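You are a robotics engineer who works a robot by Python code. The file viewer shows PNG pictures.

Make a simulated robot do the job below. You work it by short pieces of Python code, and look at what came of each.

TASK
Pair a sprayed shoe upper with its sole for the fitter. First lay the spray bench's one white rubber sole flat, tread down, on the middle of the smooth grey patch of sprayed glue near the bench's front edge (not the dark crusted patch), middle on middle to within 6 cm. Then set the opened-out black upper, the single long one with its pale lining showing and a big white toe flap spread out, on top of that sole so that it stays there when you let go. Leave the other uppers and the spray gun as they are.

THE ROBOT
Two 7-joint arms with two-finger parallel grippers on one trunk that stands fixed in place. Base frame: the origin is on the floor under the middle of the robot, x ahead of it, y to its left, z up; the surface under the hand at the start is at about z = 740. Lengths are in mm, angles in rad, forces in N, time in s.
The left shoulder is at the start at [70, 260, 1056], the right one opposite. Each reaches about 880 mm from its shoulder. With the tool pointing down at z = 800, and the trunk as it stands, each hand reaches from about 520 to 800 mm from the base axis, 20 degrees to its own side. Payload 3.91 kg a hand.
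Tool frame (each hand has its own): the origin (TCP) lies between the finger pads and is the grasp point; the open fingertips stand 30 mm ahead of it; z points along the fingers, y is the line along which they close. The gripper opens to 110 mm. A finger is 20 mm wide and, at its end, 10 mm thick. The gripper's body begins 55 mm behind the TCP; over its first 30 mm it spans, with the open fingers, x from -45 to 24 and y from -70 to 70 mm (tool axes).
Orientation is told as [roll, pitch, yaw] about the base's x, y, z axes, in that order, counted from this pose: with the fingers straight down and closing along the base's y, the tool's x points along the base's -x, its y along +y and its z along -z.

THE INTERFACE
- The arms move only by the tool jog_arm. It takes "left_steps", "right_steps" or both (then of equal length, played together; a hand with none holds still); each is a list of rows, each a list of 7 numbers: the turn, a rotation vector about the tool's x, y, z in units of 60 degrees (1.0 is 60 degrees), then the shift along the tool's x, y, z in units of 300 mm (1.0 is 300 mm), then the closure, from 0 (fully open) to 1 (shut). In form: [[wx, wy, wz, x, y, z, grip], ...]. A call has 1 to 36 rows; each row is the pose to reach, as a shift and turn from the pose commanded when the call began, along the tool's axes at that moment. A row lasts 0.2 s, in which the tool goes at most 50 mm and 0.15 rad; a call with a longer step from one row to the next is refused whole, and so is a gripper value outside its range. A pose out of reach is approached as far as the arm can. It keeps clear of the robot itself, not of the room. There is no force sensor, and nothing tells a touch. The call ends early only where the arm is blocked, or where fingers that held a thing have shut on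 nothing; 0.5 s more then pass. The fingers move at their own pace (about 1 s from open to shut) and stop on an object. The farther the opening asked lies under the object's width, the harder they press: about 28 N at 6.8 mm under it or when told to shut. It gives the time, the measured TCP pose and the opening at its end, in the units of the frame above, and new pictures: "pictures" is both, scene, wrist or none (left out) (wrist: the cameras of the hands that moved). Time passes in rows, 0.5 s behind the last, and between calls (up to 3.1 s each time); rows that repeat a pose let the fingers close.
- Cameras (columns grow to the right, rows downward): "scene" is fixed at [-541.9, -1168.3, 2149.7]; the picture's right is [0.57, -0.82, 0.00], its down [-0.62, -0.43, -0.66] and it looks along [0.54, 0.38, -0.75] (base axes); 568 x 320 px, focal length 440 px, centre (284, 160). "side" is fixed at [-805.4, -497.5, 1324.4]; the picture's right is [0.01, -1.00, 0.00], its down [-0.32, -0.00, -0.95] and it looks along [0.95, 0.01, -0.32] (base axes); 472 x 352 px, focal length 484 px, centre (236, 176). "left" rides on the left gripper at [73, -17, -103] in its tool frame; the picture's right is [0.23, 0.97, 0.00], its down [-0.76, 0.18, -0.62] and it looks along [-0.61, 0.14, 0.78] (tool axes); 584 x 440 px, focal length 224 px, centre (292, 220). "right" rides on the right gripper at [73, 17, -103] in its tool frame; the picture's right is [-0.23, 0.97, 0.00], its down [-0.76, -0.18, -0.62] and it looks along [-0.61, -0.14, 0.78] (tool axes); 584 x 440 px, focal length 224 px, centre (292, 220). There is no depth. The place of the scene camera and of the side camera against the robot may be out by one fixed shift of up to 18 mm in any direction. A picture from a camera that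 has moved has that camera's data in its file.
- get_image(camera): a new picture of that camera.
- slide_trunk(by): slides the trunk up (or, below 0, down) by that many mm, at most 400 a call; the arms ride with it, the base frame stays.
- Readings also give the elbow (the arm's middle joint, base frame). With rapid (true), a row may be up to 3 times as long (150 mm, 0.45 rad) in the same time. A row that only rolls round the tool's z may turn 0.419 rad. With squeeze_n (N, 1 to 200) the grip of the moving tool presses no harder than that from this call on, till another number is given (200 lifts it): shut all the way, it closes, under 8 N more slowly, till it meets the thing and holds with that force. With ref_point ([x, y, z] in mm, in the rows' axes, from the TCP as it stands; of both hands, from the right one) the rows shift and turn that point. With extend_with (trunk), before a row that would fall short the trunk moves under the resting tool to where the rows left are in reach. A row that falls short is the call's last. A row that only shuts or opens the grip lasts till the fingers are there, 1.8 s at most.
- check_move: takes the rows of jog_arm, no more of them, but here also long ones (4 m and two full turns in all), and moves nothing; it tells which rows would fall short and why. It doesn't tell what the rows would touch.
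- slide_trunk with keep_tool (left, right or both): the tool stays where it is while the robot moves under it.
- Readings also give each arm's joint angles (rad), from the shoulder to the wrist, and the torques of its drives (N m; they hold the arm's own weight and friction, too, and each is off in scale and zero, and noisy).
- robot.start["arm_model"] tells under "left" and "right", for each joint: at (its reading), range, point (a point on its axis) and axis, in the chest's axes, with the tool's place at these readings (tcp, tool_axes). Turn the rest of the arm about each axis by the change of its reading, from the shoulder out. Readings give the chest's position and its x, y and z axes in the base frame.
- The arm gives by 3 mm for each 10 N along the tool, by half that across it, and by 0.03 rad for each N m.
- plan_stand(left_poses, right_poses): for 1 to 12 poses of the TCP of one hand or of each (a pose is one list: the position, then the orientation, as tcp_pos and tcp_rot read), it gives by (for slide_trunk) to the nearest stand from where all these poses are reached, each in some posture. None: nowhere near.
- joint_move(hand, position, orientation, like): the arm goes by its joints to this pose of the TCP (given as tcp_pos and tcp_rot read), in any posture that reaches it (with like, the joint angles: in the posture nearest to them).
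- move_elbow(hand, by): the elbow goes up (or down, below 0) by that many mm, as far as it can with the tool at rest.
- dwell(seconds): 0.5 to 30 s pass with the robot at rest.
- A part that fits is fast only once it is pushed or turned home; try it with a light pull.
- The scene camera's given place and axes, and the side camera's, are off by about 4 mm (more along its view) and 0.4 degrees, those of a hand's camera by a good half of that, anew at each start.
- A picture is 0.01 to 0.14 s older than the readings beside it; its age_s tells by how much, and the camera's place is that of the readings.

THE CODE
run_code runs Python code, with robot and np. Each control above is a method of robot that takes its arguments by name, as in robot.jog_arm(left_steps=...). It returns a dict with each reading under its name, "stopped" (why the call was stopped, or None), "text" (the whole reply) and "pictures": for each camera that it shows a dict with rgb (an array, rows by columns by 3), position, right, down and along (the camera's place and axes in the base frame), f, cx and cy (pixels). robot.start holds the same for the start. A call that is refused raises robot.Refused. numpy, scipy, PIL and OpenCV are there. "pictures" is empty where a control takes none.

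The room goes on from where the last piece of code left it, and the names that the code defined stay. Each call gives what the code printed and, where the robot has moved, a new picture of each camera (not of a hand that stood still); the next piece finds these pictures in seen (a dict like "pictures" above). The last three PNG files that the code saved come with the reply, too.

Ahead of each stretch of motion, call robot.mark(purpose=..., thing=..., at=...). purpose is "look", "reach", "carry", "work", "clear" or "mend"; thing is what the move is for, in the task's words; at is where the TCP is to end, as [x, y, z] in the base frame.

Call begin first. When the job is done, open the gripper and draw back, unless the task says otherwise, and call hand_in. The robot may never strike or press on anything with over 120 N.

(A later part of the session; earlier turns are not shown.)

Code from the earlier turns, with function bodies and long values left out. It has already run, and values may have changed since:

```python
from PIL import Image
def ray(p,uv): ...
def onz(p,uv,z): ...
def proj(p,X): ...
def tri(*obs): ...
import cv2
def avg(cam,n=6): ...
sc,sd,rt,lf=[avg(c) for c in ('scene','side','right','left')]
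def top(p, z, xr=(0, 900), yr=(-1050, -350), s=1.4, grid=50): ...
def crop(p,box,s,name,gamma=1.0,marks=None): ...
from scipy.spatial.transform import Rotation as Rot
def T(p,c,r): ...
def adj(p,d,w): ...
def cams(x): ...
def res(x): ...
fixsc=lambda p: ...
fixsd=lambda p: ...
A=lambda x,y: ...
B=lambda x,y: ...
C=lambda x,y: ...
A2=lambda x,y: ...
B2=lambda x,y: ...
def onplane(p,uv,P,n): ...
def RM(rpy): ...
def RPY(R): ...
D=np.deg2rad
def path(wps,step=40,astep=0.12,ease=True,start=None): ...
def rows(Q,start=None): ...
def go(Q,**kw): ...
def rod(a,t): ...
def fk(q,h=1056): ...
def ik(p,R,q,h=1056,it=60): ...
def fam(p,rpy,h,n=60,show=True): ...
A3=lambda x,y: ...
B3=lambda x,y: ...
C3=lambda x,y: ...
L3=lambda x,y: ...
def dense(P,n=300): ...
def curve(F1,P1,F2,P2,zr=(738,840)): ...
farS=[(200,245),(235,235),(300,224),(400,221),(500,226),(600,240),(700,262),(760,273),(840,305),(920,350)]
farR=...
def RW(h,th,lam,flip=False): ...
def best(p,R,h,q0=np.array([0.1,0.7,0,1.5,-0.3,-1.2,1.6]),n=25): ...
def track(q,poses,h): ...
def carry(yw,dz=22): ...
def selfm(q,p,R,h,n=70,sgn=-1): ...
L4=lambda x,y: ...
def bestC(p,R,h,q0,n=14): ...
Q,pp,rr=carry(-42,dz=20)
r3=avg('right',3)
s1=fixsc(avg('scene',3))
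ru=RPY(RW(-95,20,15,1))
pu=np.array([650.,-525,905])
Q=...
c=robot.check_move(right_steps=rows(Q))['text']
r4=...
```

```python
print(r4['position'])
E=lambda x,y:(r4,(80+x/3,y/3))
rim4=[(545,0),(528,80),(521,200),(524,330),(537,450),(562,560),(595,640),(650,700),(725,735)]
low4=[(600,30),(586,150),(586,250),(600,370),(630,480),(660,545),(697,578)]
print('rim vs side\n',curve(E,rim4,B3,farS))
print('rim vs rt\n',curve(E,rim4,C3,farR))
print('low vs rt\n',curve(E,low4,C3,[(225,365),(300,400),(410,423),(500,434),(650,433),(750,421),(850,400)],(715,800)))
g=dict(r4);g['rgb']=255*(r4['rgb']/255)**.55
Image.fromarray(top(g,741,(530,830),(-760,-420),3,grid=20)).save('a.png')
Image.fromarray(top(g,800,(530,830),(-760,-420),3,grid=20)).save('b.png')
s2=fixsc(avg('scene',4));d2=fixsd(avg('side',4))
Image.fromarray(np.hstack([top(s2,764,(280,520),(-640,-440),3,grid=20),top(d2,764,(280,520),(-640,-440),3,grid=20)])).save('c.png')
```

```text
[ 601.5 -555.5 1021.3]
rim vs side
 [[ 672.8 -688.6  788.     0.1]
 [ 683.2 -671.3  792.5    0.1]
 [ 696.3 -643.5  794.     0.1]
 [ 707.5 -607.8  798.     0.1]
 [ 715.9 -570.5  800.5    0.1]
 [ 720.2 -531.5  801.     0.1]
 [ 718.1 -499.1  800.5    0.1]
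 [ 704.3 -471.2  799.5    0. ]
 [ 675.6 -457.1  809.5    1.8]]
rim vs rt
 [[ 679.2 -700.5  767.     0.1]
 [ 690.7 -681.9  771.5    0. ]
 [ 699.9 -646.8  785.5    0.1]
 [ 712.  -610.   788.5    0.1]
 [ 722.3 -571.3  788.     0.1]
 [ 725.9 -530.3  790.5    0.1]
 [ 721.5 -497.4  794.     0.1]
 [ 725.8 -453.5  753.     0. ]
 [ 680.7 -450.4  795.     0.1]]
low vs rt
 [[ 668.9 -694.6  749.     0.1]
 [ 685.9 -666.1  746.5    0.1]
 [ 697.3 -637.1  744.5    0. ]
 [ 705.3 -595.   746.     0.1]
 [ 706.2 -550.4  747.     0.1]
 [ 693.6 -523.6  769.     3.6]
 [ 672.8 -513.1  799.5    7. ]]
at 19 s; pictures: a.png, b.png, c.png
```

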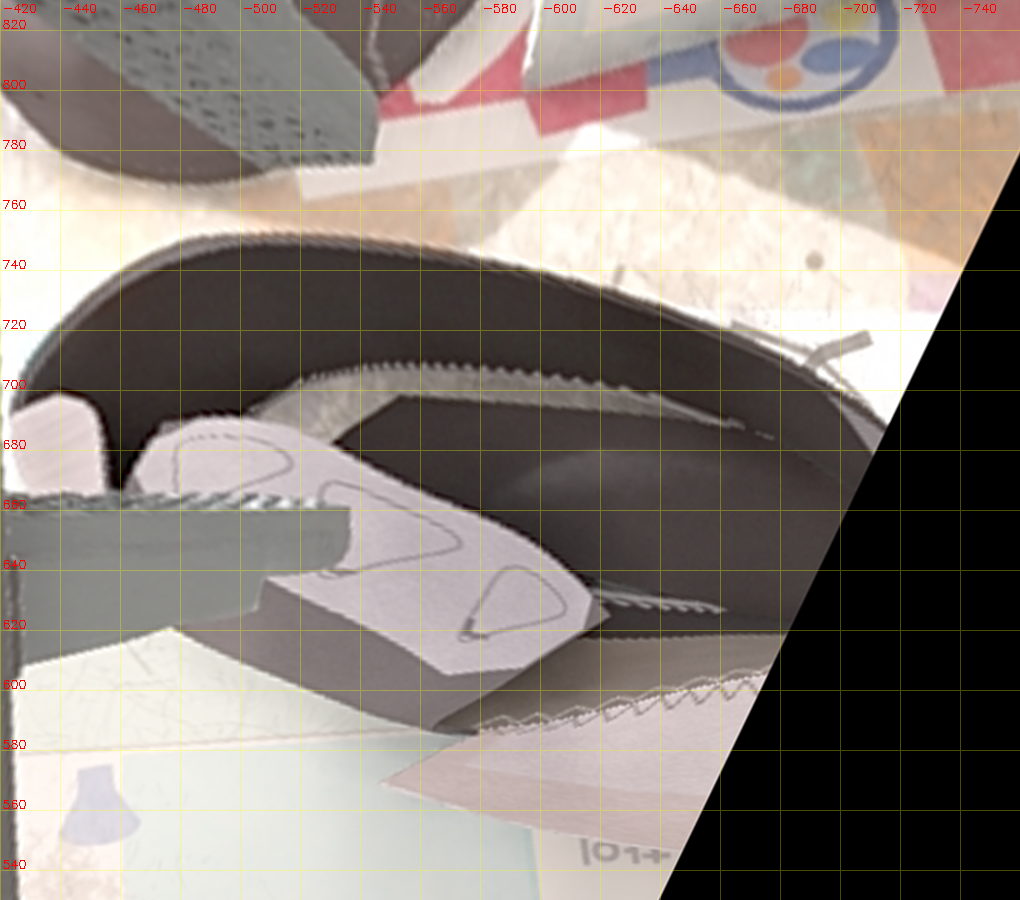

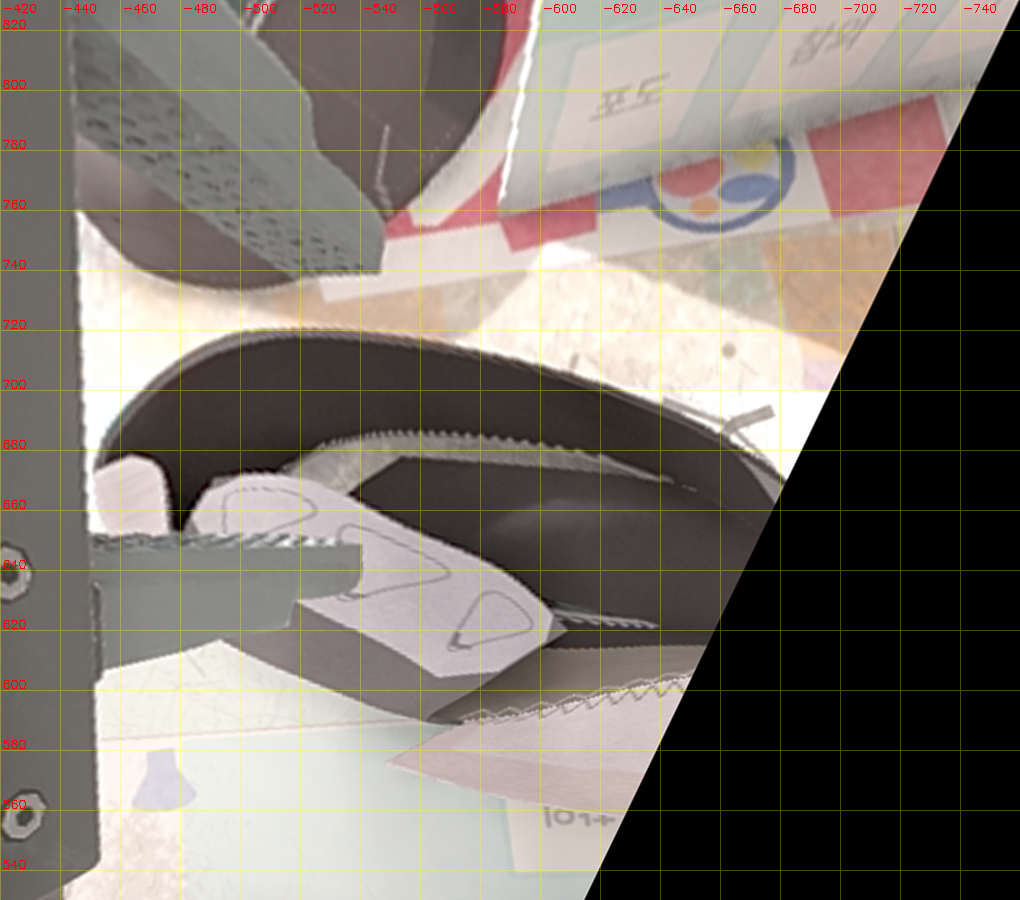

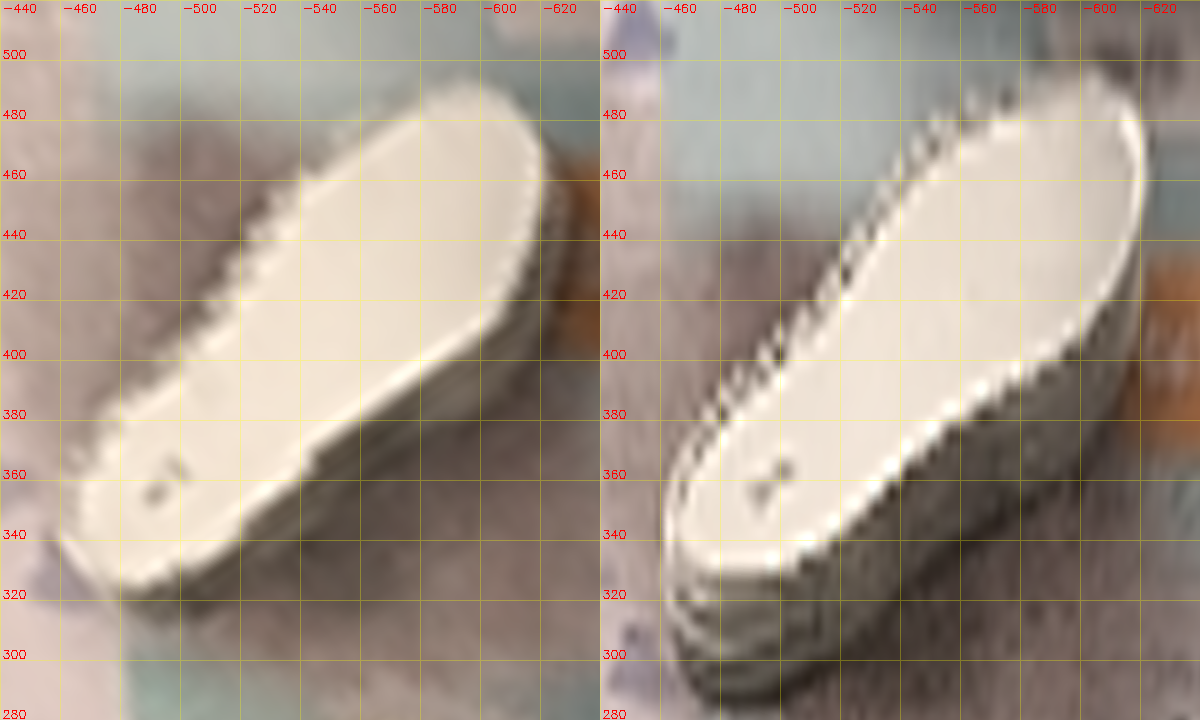

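```python
C3u=lambda x,y:(rt,(195+x/8,170+y/8))
for F in(C3,C3u):
    print('marks',tri(E(828,342),F(655,258)),tri(E(868,345),F(668,222)),tri(E(778,210),F(520,285)),tri(E(925,345),F(665,165)),tri(E(991,379),F(706,122)),sep='\n ')
    print('lining edge\n',curve(E,[(765,235),(735,300),(718,400),(703,500),(697,570),(720,635)],F,[(535,292),(560,315),(600,332),(700,358),(800,380),(900,397),(990,385),(1015,350)]))
    print('near rim\n',curve(E,[(928,350),(920,420),(905,500),(880,590)],F,[(1050,285),(1000,245),(950,215),(850,185),(750,168),(665,165)]))
print('lining edge vs side\n',curve(E,[(765,235),(735,300),(718,400),(703,500),(697,570),(720,635)],B3,[(250,278),(300,280),(400,298),(500,327),(570,347),(612,365)]))
crop(r4,(280,20,430,250),5,'a.png',.6)
crop(d2,(205,160,345,215),9,'b.png',0.5)
```

```text
marks
 (array([ 616.6, -572. ,  781.5]), [1.2, 1.2])
 (array([ 605.7, -566.3,  781.8]), [2.1, 2.1])
 (array([ 623.5, -614.4,  771.3]), [1.3, 1.3])
 (array([ 589.9, -561.9,  779.5]), [1.2, 1.2])
 (array([ 575. , -546.7,  788. ]), [1.3, 1.3])
lining edge
 [[ 629.2 -611.6  767.5    0.3]
 [ 642.3 -595.9  773.5    0.1]
 [ 654.7 -567.6  779.5    0.1]
 [ 667.9 -537.   783.5    0.1]
 [ 676.2 -513.5  786.5    0. ]
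 [ 672.3 -489.5  793.5    0. ]]
near rim
 [[ 589.1 -561.3  781.     0.5]
 [ 594.6 -542.1  780.5    0. ]
 [ 603.1 -519.1  782.     0.1]
 [ 616.  -492.4  787.     0.1]]
marks
 (array([ 616.7, -572.3,  779.2]), [1.0, 1.0])
 (array([ 605.7, -566.5,  779.6]), [2.0, 2.0])
 (array([ 623.7, -615.1,  768.9]), [1.2, 1.2])
 (array([ 589.7, -562.1,  777.3]), [1.0, 1.0])
 (array([ 574.7, -546.8,  785.9]), [1.2, 1.2])
lining edge
 [[ 629.5 -612.1  765.     0.2]
 [ 642.7 -596.2  771.5    0. ]
 [ 655.1 -567.7  777.5    0.1]
 [ 668.4 -536.8  781.5    0. ]
 [ 677.  -513.1  784.     0.1]
 [ 673.1 -488.8  791.     0. ]]
near rim
 [[ 588.9 -561.4  779.     0.3]
 [ 594.5 -542.   778.5    0. ]
 [ 603.2 -518.8  780.     0. ]
 [ 616.1 -491.7  784.5    0.1]]
lining edge vs side
 [[ 628.  -609.   779.     0.1]
 [ 641.2 -594.7  780.5    0. ]
 [ 653.6 -567.3  784.5    0.1]
 [ 666.4 -537.4  789.     0. ]
 [ 674.6 -514.4  791.5    0.1]
 [ 671.8 -490.   795.     0. ]]
at 19 s; pictures: a.png, b.png
```

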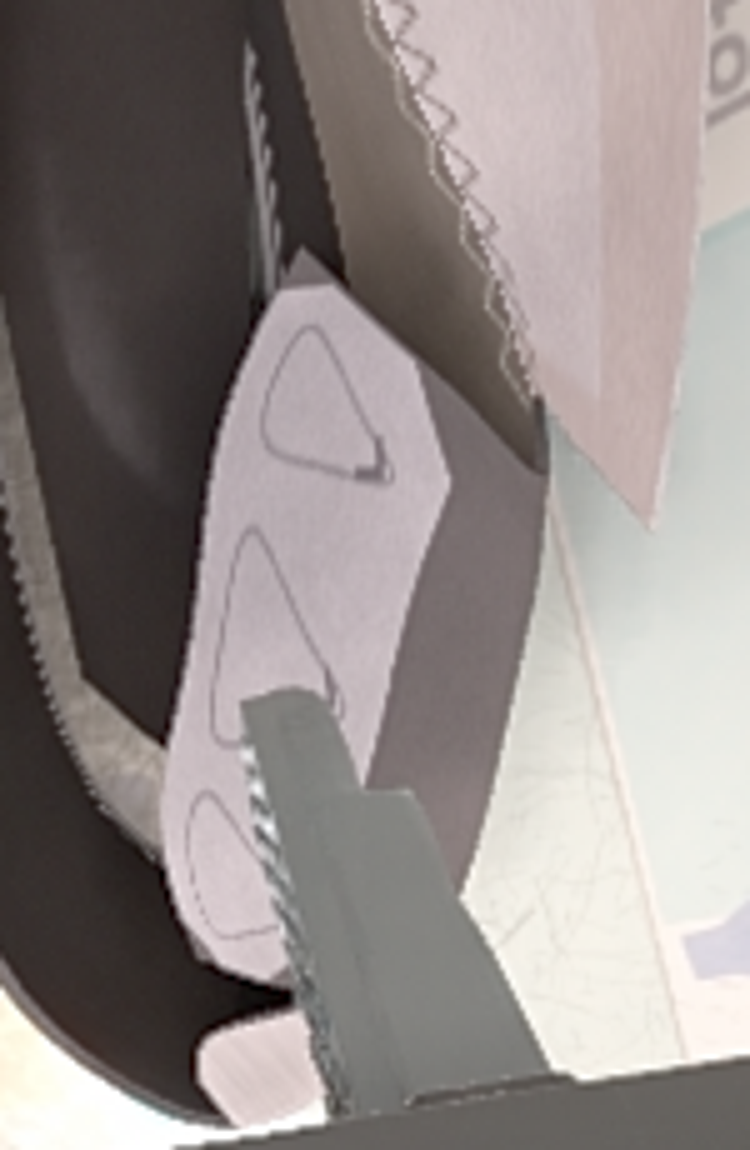

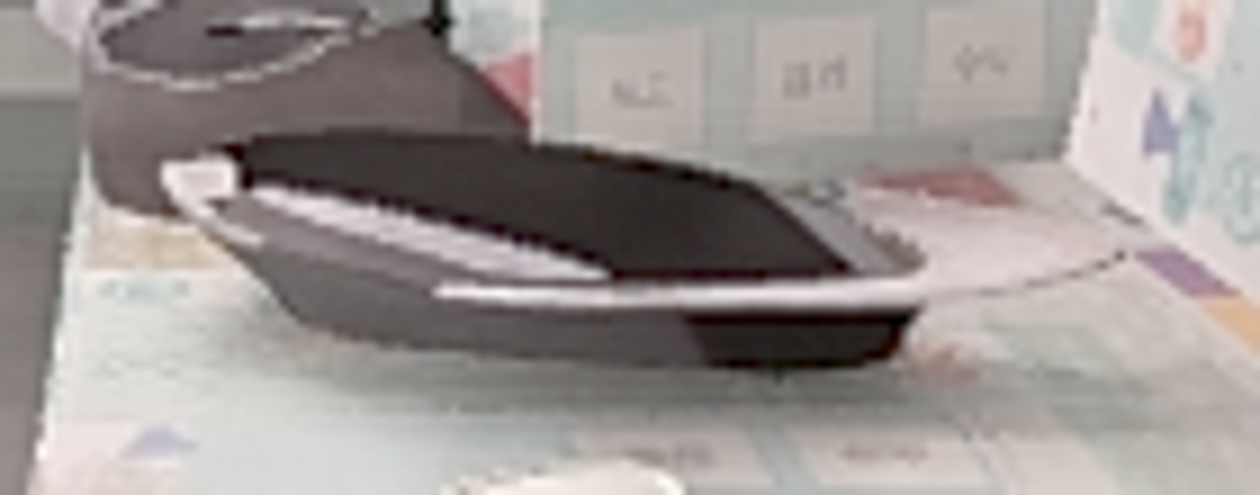

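```python
Ru=RW(-112,5,7,1);ru=RPY(Ru);gu=np.array([627.,-546.,795.])
preu=gu-Ru[:,2]*55
Q=path([(preu,ru,.22)],step=30,astep=.11)
dl=D(55.6);Rz=Rot.from_euler('z',dl).as_matrix()
pl=np.array([407,-541,24])+Rz@(gu-[658,-604,0]);rl=RPY(Rz@Ru);print(pl,rl)
c=robot.check_move(right_steps=rows(list(Q)+[np.r_[gu,ru,.22],np.r_[gu+[-20,0,60],ru,1],np.r_[pl+[0,0,35],rl,1],np.r_[pl,rl,1],np.r_[pl+[0,0,120],rl,1]]))['text'];print(len(Q),c)
if c.startswith('every'):
    robot.mark(purpose='reach',thing='opened-out black upper',at=gu.tolist())
    r=go(Q)
    r5=avg('right',4);crop(r5,(120,0,480,280),3.5,'a.png',.55)
```

```text
[ 341.62943999 -533.81043225  819.        ] [-0.12263507  0.08661435  2.14656517]
5 every row is in reach
aim [ 622.605 -539.054  849.382   -0.123    0.087    1.176    0.22 ] rows 5 stopped None
time_s 20.5
right_tcp_pos [624.7, -540.8, 849.6]
right_tcp_rot [-0.12, 0.088, 1.173]
right_opening 85.8
right_joint angles [1.323, 0.614, -1.71, 0.527, -1.166, 0.014, 0.349]
right_joint torques [17.84, 2.67, 0.95, -0.01, -0.02, -0.02, 0.1]
right_elbow [385.2, -454.5, 1183.1]
right joints allow a turn about the tool's z of [3.142, -3.84]
chest position [-1.0, 0.3, 1266.9]
at 20 s; pictures: scene, right, side, a.png
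```

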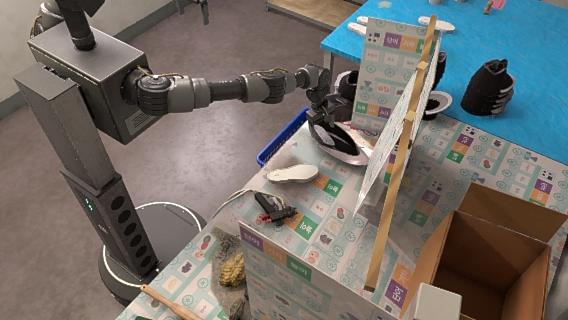

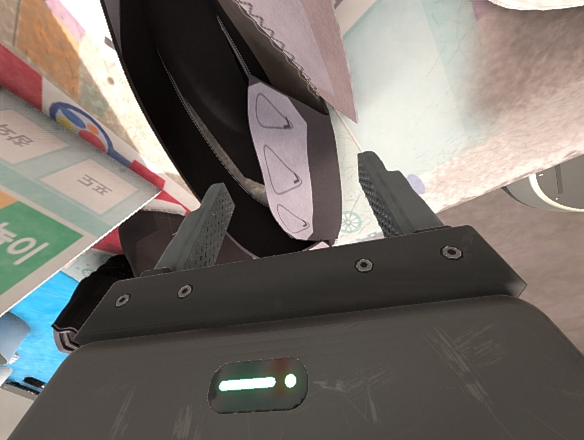

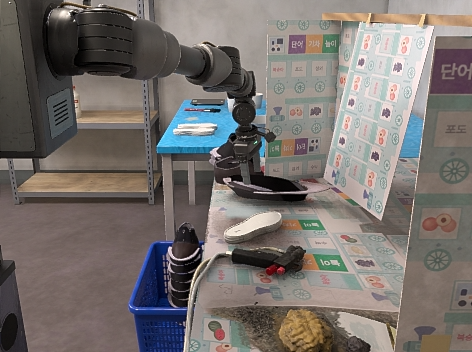

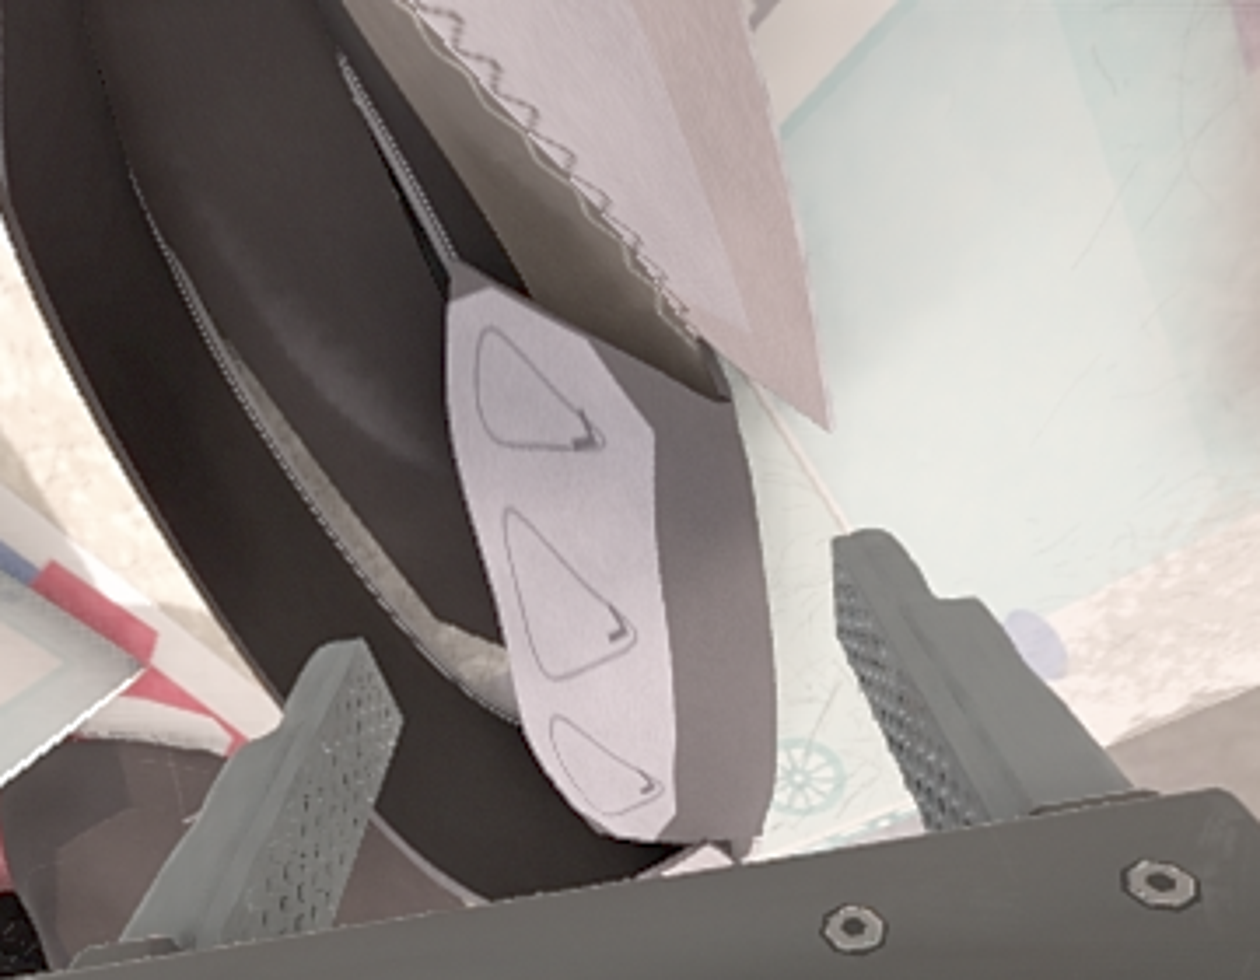

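```python
G=lambda x,y:(r5,(120+x/3.5,y/3.5))
print(tri(E(828,342),G(589,442)),tri(E(868,345),G(654,430)),tri(E(778,210),G(455,260)),tri(E(925,345),G(728,402)),tri(E(991,379),G(833,433)),tri(E(650,468),G(437,620)),sep='\n')
print(tri(G(589,442),C3(655,258)),tri(G(622,634),C3(808,293)),tri(G(651,786),C3(962,328)))
g=dict(r5);g['rgb']=255*(r5['rgb']/255)**.55
im=top(g,783,(540,740),(-660,-440),4.5,grid=20)
for sgn in(-1,1):
    pts=[gu+Ru@np.array([x,sgn*y,12]) for x,y in((-10,43),(10,43),(10,55),(-10,55))]
    cv2.polylines(im,[np.array([[(-440-p[1])*4.5,(740-p[0])*4.5] for p in pts],np.int32)],True,(0,255,0),2)
Image.fromarray(im).save('a.png')
```

```text
(array([ 615.8, -572.5,  785.2]), [0.5, 0.5])
(array([ 604.1, -567.3,  783.9]), [1.4, 1.4])
(array([ 623.3, -616.2,  766.1]), [0.9, 0.9])
(array([ 588.9, -562.5,  780. ]), [0.8, 0.8])
(array([ 574.1, -547.6,  789.2]), [0.8, 0.8])
(array([ 699.2, -552. ,  737.2]), [0.6, 0.6])
(array([ 616.9, -571.3,  780.9]), [0.5, 0.5]) (array([ 634.6, -532.2,  785.5]), [0.5, 0.5]) (array([ 652.1, -492.9,  789.5]), [1.3, 1.3])
at 20 s; pictures: a.png
```

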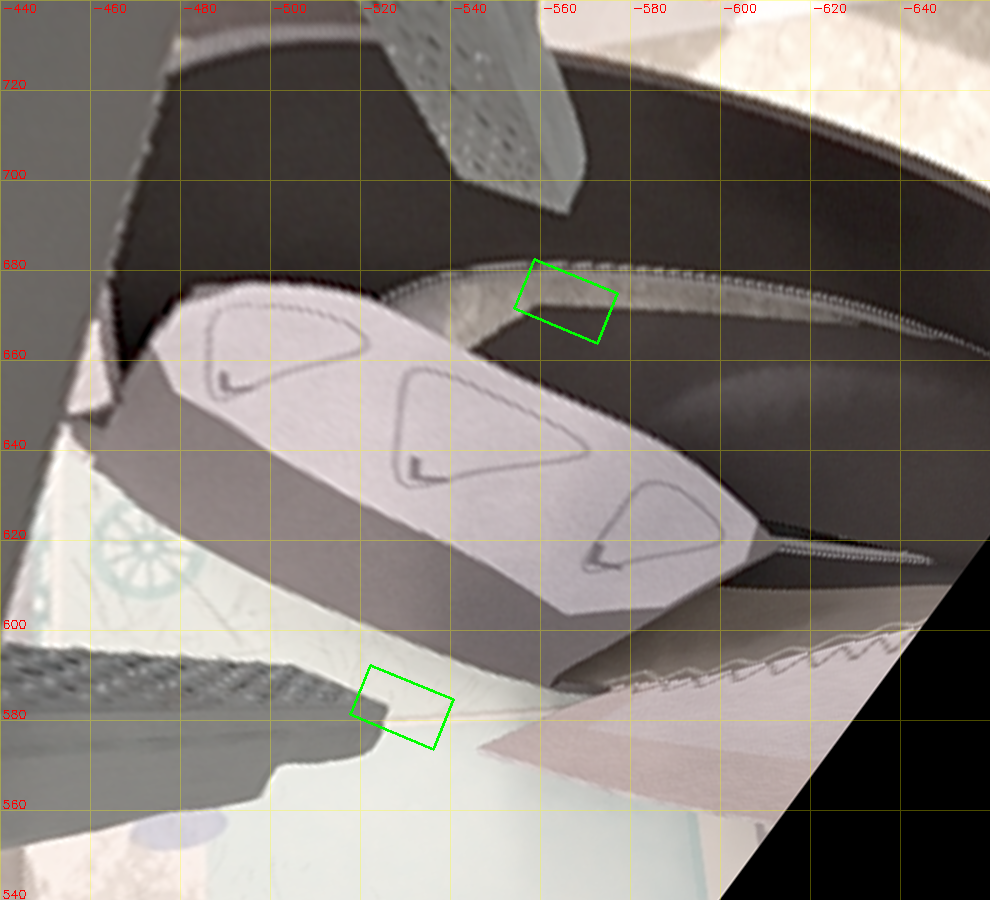

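```python
Ru=RW(-113,5,7,1);ru=RPY(Ru);gu=np.array([625.,-542.,792.])
robot.mark(purpose='reach',thing='opened-out black upper',at=gu.tolist())
Q=path([(gu,ru,.22)],step=22)
Q=np.vstack([Q,np.r_[gu,ru,.56]])
c=robot.check_move(right_steps=rows(Q))['text'];print(c)
if c.startswith('every'):
    r=go(Q)
    r6=avg('right',3);crop(r6,(120,0,480,280),3.5,'a.png',.55)
```

```text
every row is in reach
aim [ 625.    -542.     792.      -0.123    0.087    1.159    0.56 ] rows 5 stopped None
time_s 22.6
right_tcp_pos [625.6, -542.3, 792.6]
right_tcp_rot [-0.125, 0.09, 1.157]
right_opening 46.9
right_joint angles [1.23, 0.438, -2.168, 0.25, -0.923, 0.445, 0.531]
right_joint torques [17.94, 3.65, -0.65, -3.37, -0.02, -0.09, 0.08]
right_elbow [398.8, -399.0, 1135.3]
right joints allow a turn about the tool's z of [2.443, -3.84]
chest position [-0.8, 0.5, 1266.9]
at 23 s; pictures: scene, right, side, a.png
```

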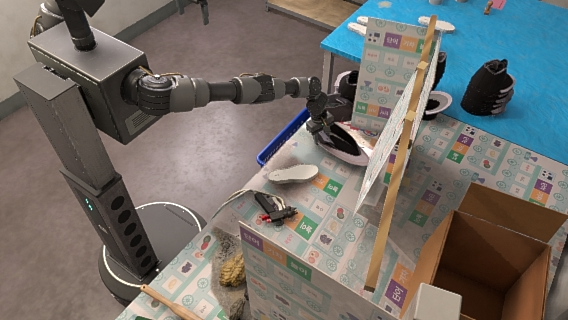

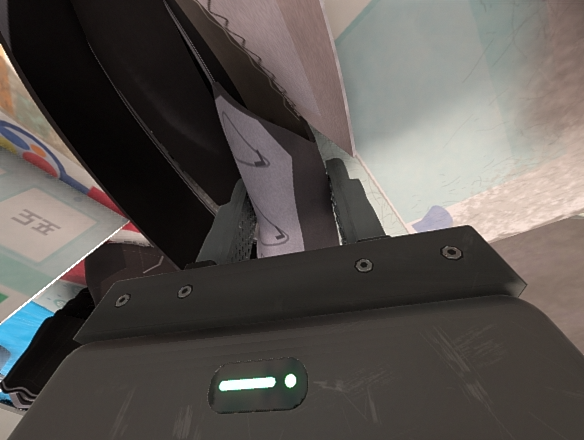

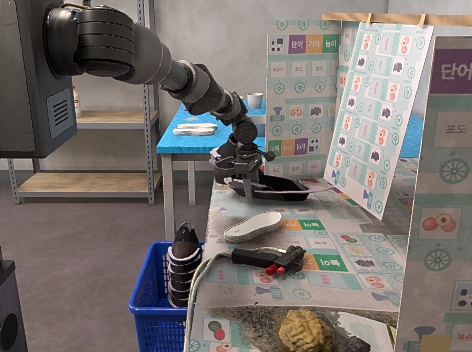

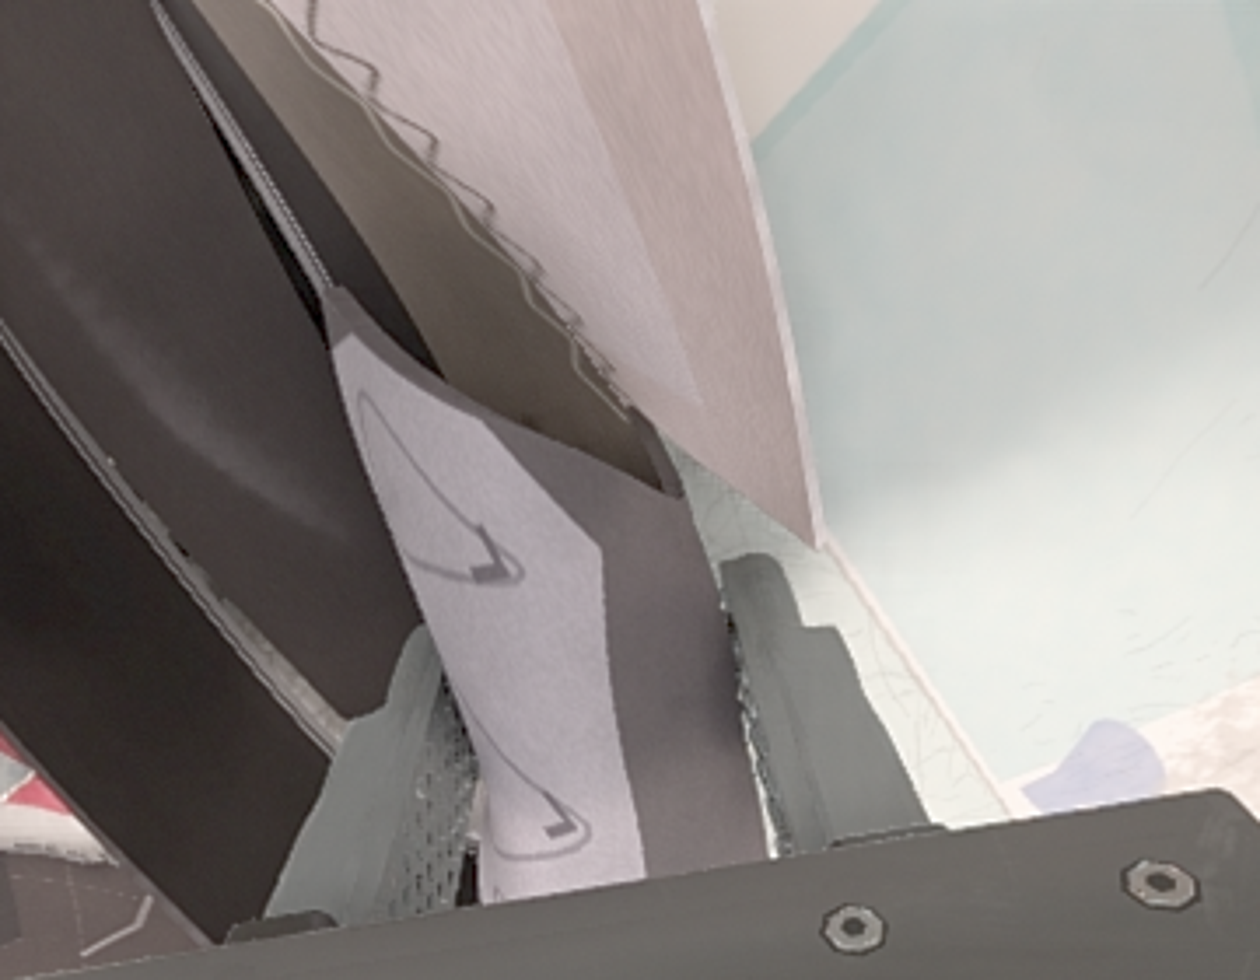

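```python
feat=np.array([[616.5,-572,782],[604.5,-567,782.5],[623.4,-615.5,768],[589.2,-562.3,780],[574.4,-547.3,788.7],[634.6,-532.2,785.5],[696.3,-643.5,794],[707.5,-607.8,798],[715.9,-570.5,800.5],[705.3,-595,746],[697.3,-637.1,744.5],[654.7,-567.6,780],[642.3,-595.9,774]])
crop(r6,(0,0,440,300),3,'a.png',.5,feat)
d3=fixsd(avg('side',4));s3=fixsc(avg('scene',4))
crop(d3,(205,150,345,215),9,'b.png',0.5)
crop(s3,(298,105,382,175),13,'c.png',0.55)
```

```text
at 23 s; pictures: a.png, b.png, c.png
```

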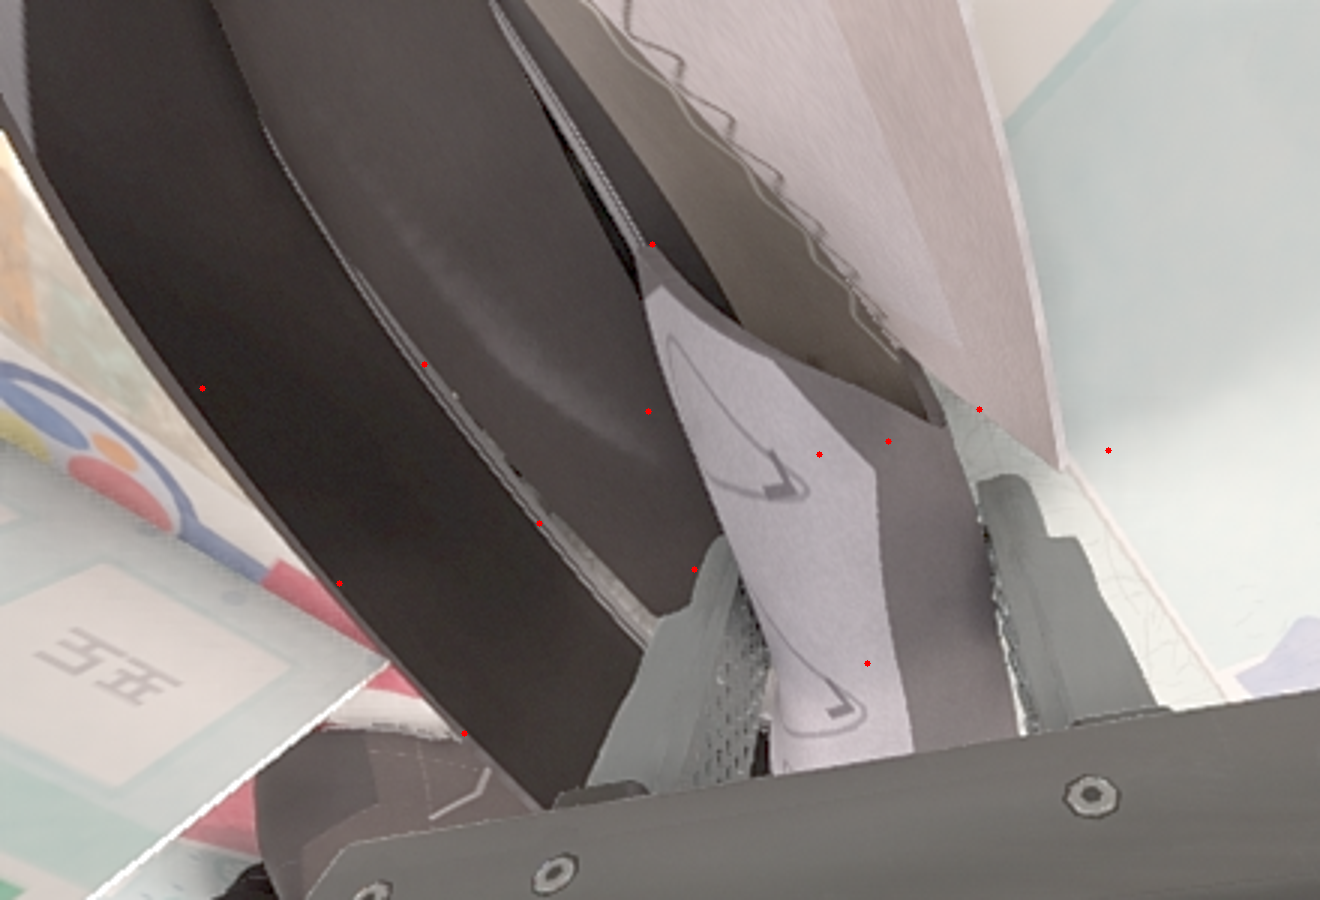

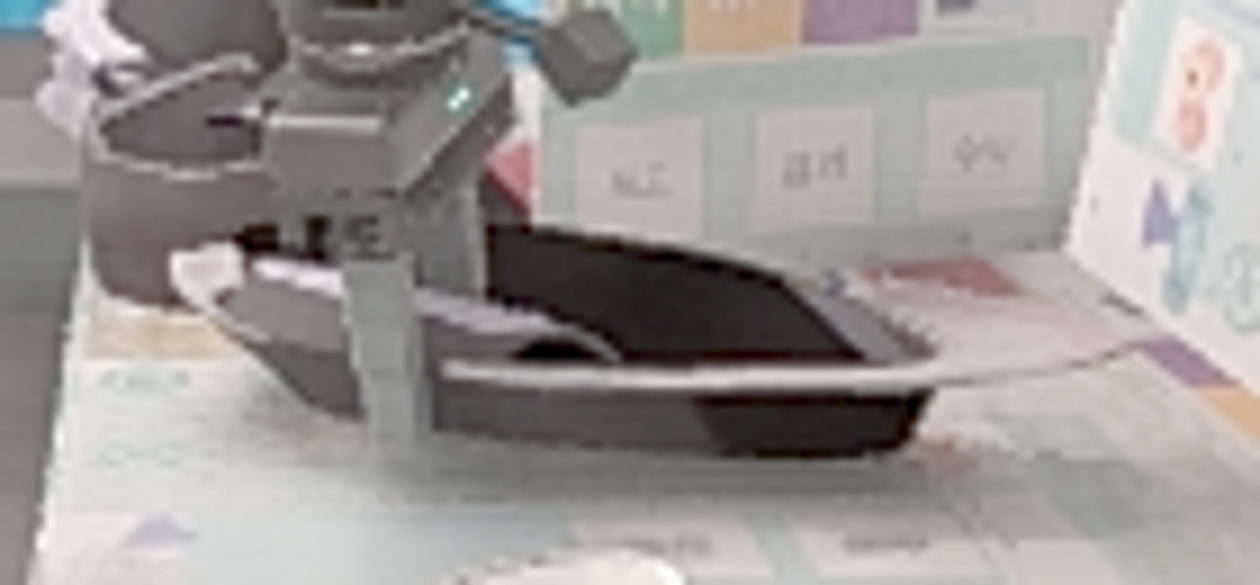

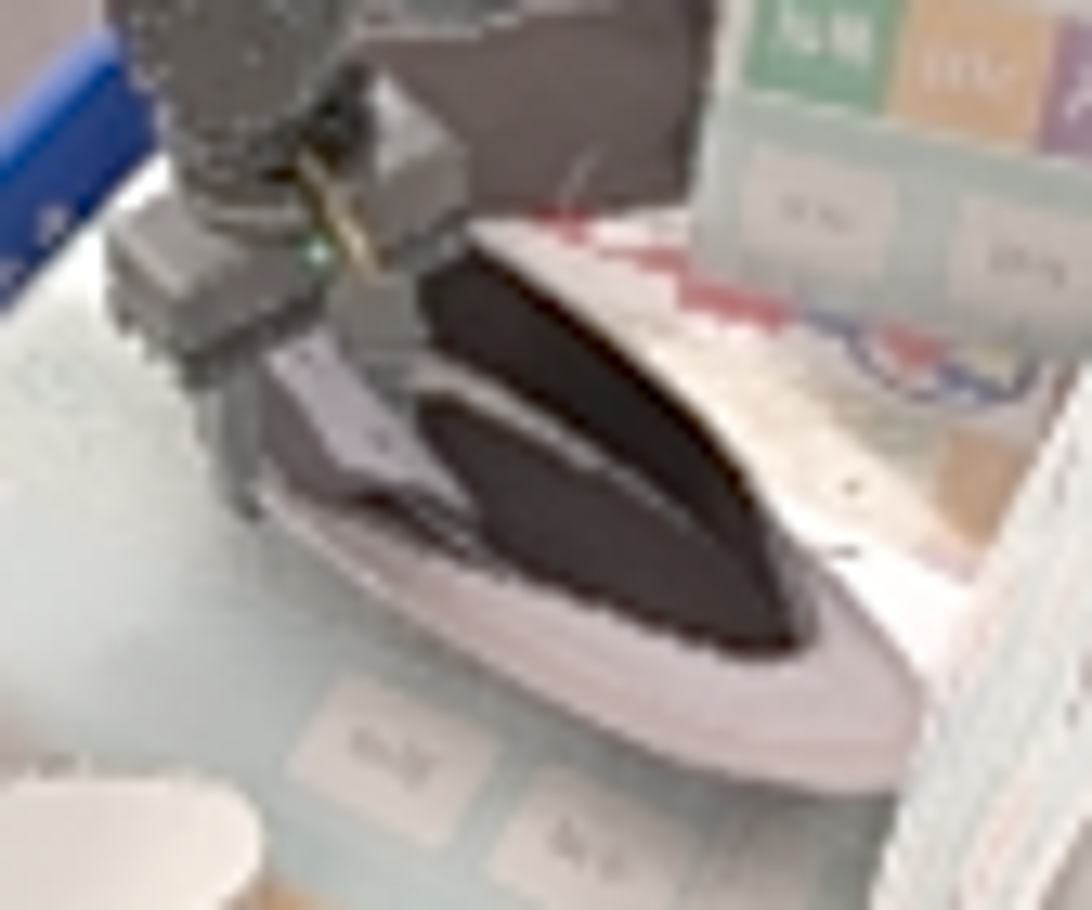

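```python
robot.mark(purpose='reach',thing='opened-out black upper',at=gu.tolist())
r=go(np.array([np.r_[gu,ru,1]]))
r7=avg('right',3);crop(r7,(0,0,440,300),3,'a.png',.5,feat)
d3=fixsd(avg('side',4));s3=fixsc(avg('scene',4))
crop(d3,(205,150,345,215),9,'b.png',0.5)
crop(s3,(298,105,382,175),13,'c.png',0.55)
```

```text
aim [ 625.    -542.     792.      -0.123    0.087    1.159    1.   ] rows 1 stopped None
time_s 24.4
right_tcp_pos [624.4, -541.4, 793.4]
right_tcp_rot [-0.123, 0.089, 1.156]
right_opening 12.4
right_joint angles [1.232, 0.436, -2.178, 0.251, -0.92, 0.454, 0.541]
right_joint torques [18.39, 2.93, -0.98, -2.91, 0.1, -0.03, 0.13]
right_elbow [397.5, -399.6, 1131.9]
right joints allow a turn about the tool's z of [2.443, -3.84]
chest position [-1.0, 0.5, 1266.9]
at 24 s; pictures: scene, right, side, a.png, b.png, c.png
```

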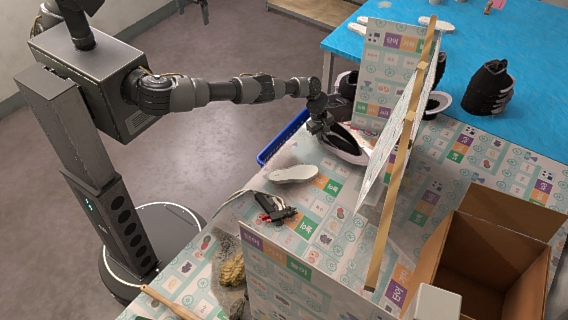

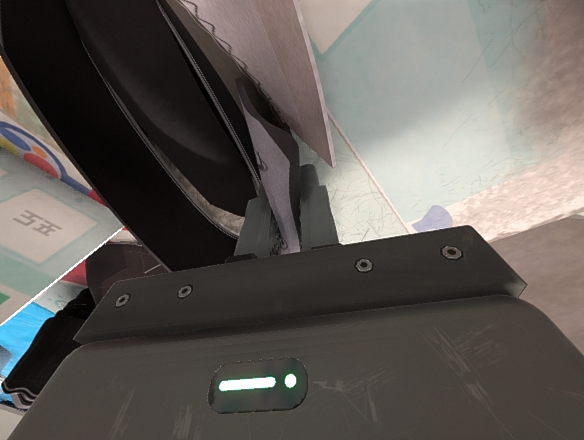

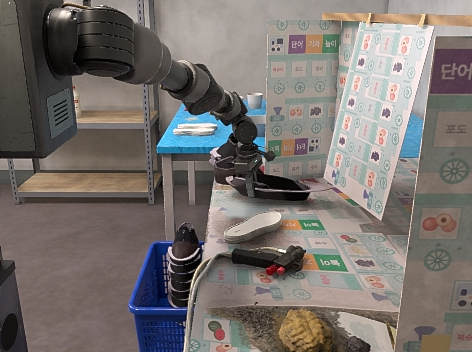

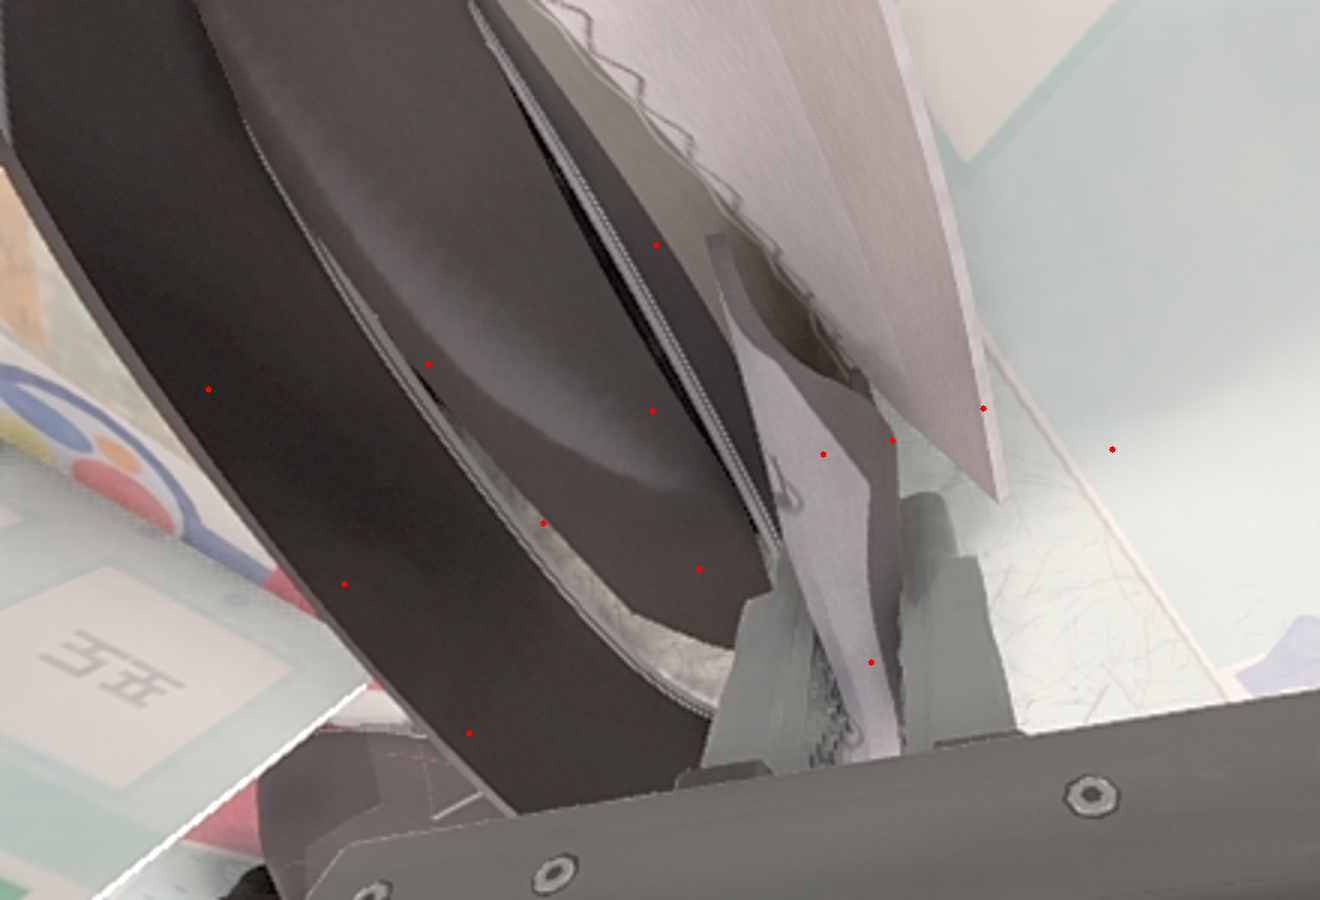

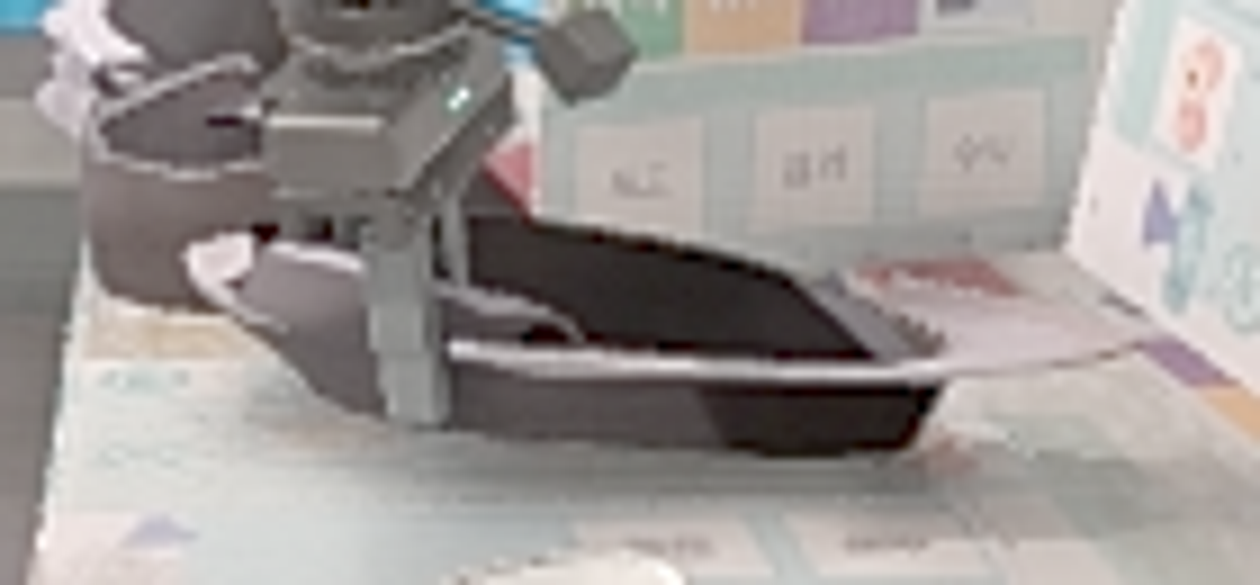

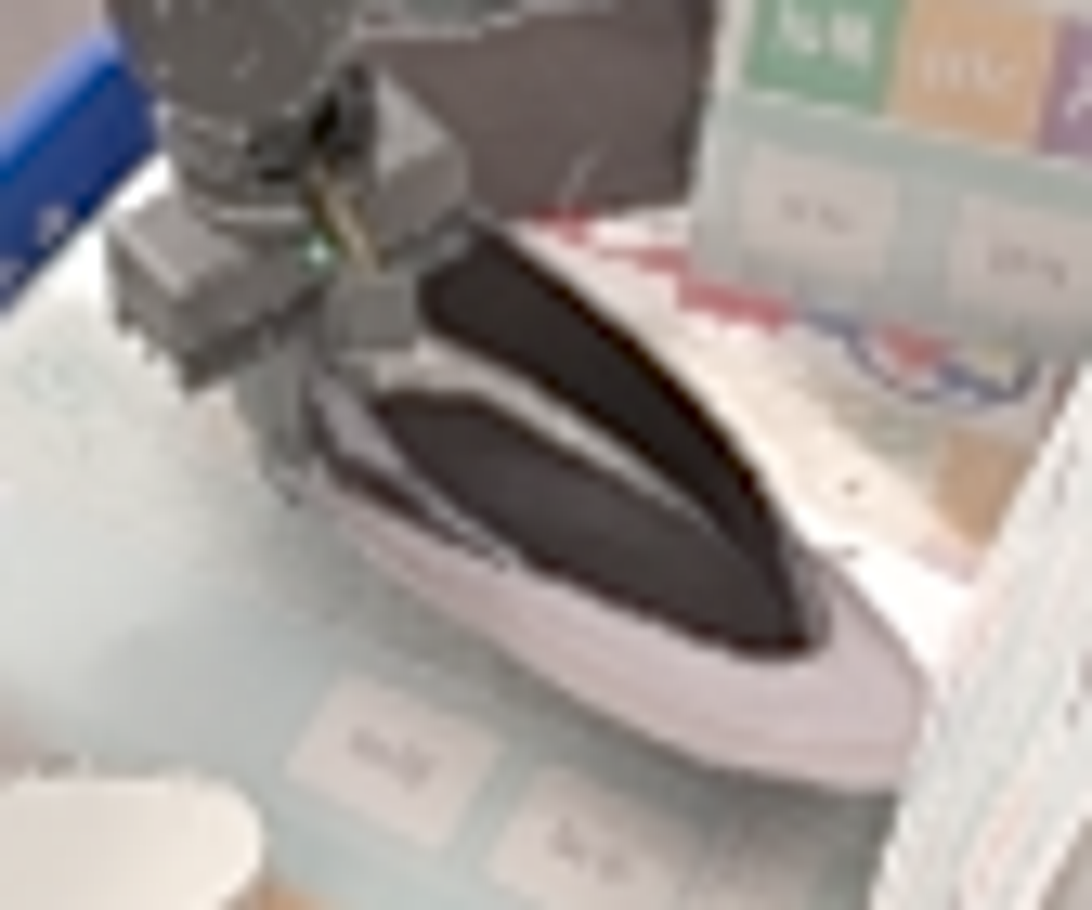

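```python
robot.mark(purpose='carry',thing='opened-out black upper',at=pl.tolist())
Q=path([([616,-505,808],ru,1),([588,-480,845],RPY(RW(-111,7,12,1)),1),([520,-478,880],RPY(RW(-98,8,17,1)),1)],step=26)
c=robot.check_move(right_steps=rows(Q))['text'];print(c)
if c.startswith('every'):
    r=go(Q)
    r8=avg('right',3);crop(r8,(0,0,440,300),3,'a.png',.5)
    d4=fixsd(avg('side',4));s4=fixsc(avg('scene',4))
    crop(d4,(185,125,335,235),8,'b.png',0.5)
    crop(s4,(265,95,375,190),11,'c.png',0.55)
```

```text
every row is in reach
aim [ 520.    -478.     880.      -0.299    0.133    1.39     1.   ] rows 8 stopped None
time_s 26.4
right_tcp_pos [523.0, -477.8, 880.5]
right_tcp_rot [-0.302, 0.131, 1.388]
right_opening 12.5
right_joint angles [1.367, 1.045, -1.744, 1.689, -1.11, -0.449, 0.756]
right_joint torques [12.71, 3.14, 4.1, 1.17, 0.04, -0.15, 0.13]
right_elbow [278.0, -574.0, 1218.4]
right joints allow a turn about the tool's z of [2.269, -3.84]
chest position [-0.5, 0.0, 1266.4]
at 27 s; pictures: scene, right, side, a.png, b.png, c.png
```

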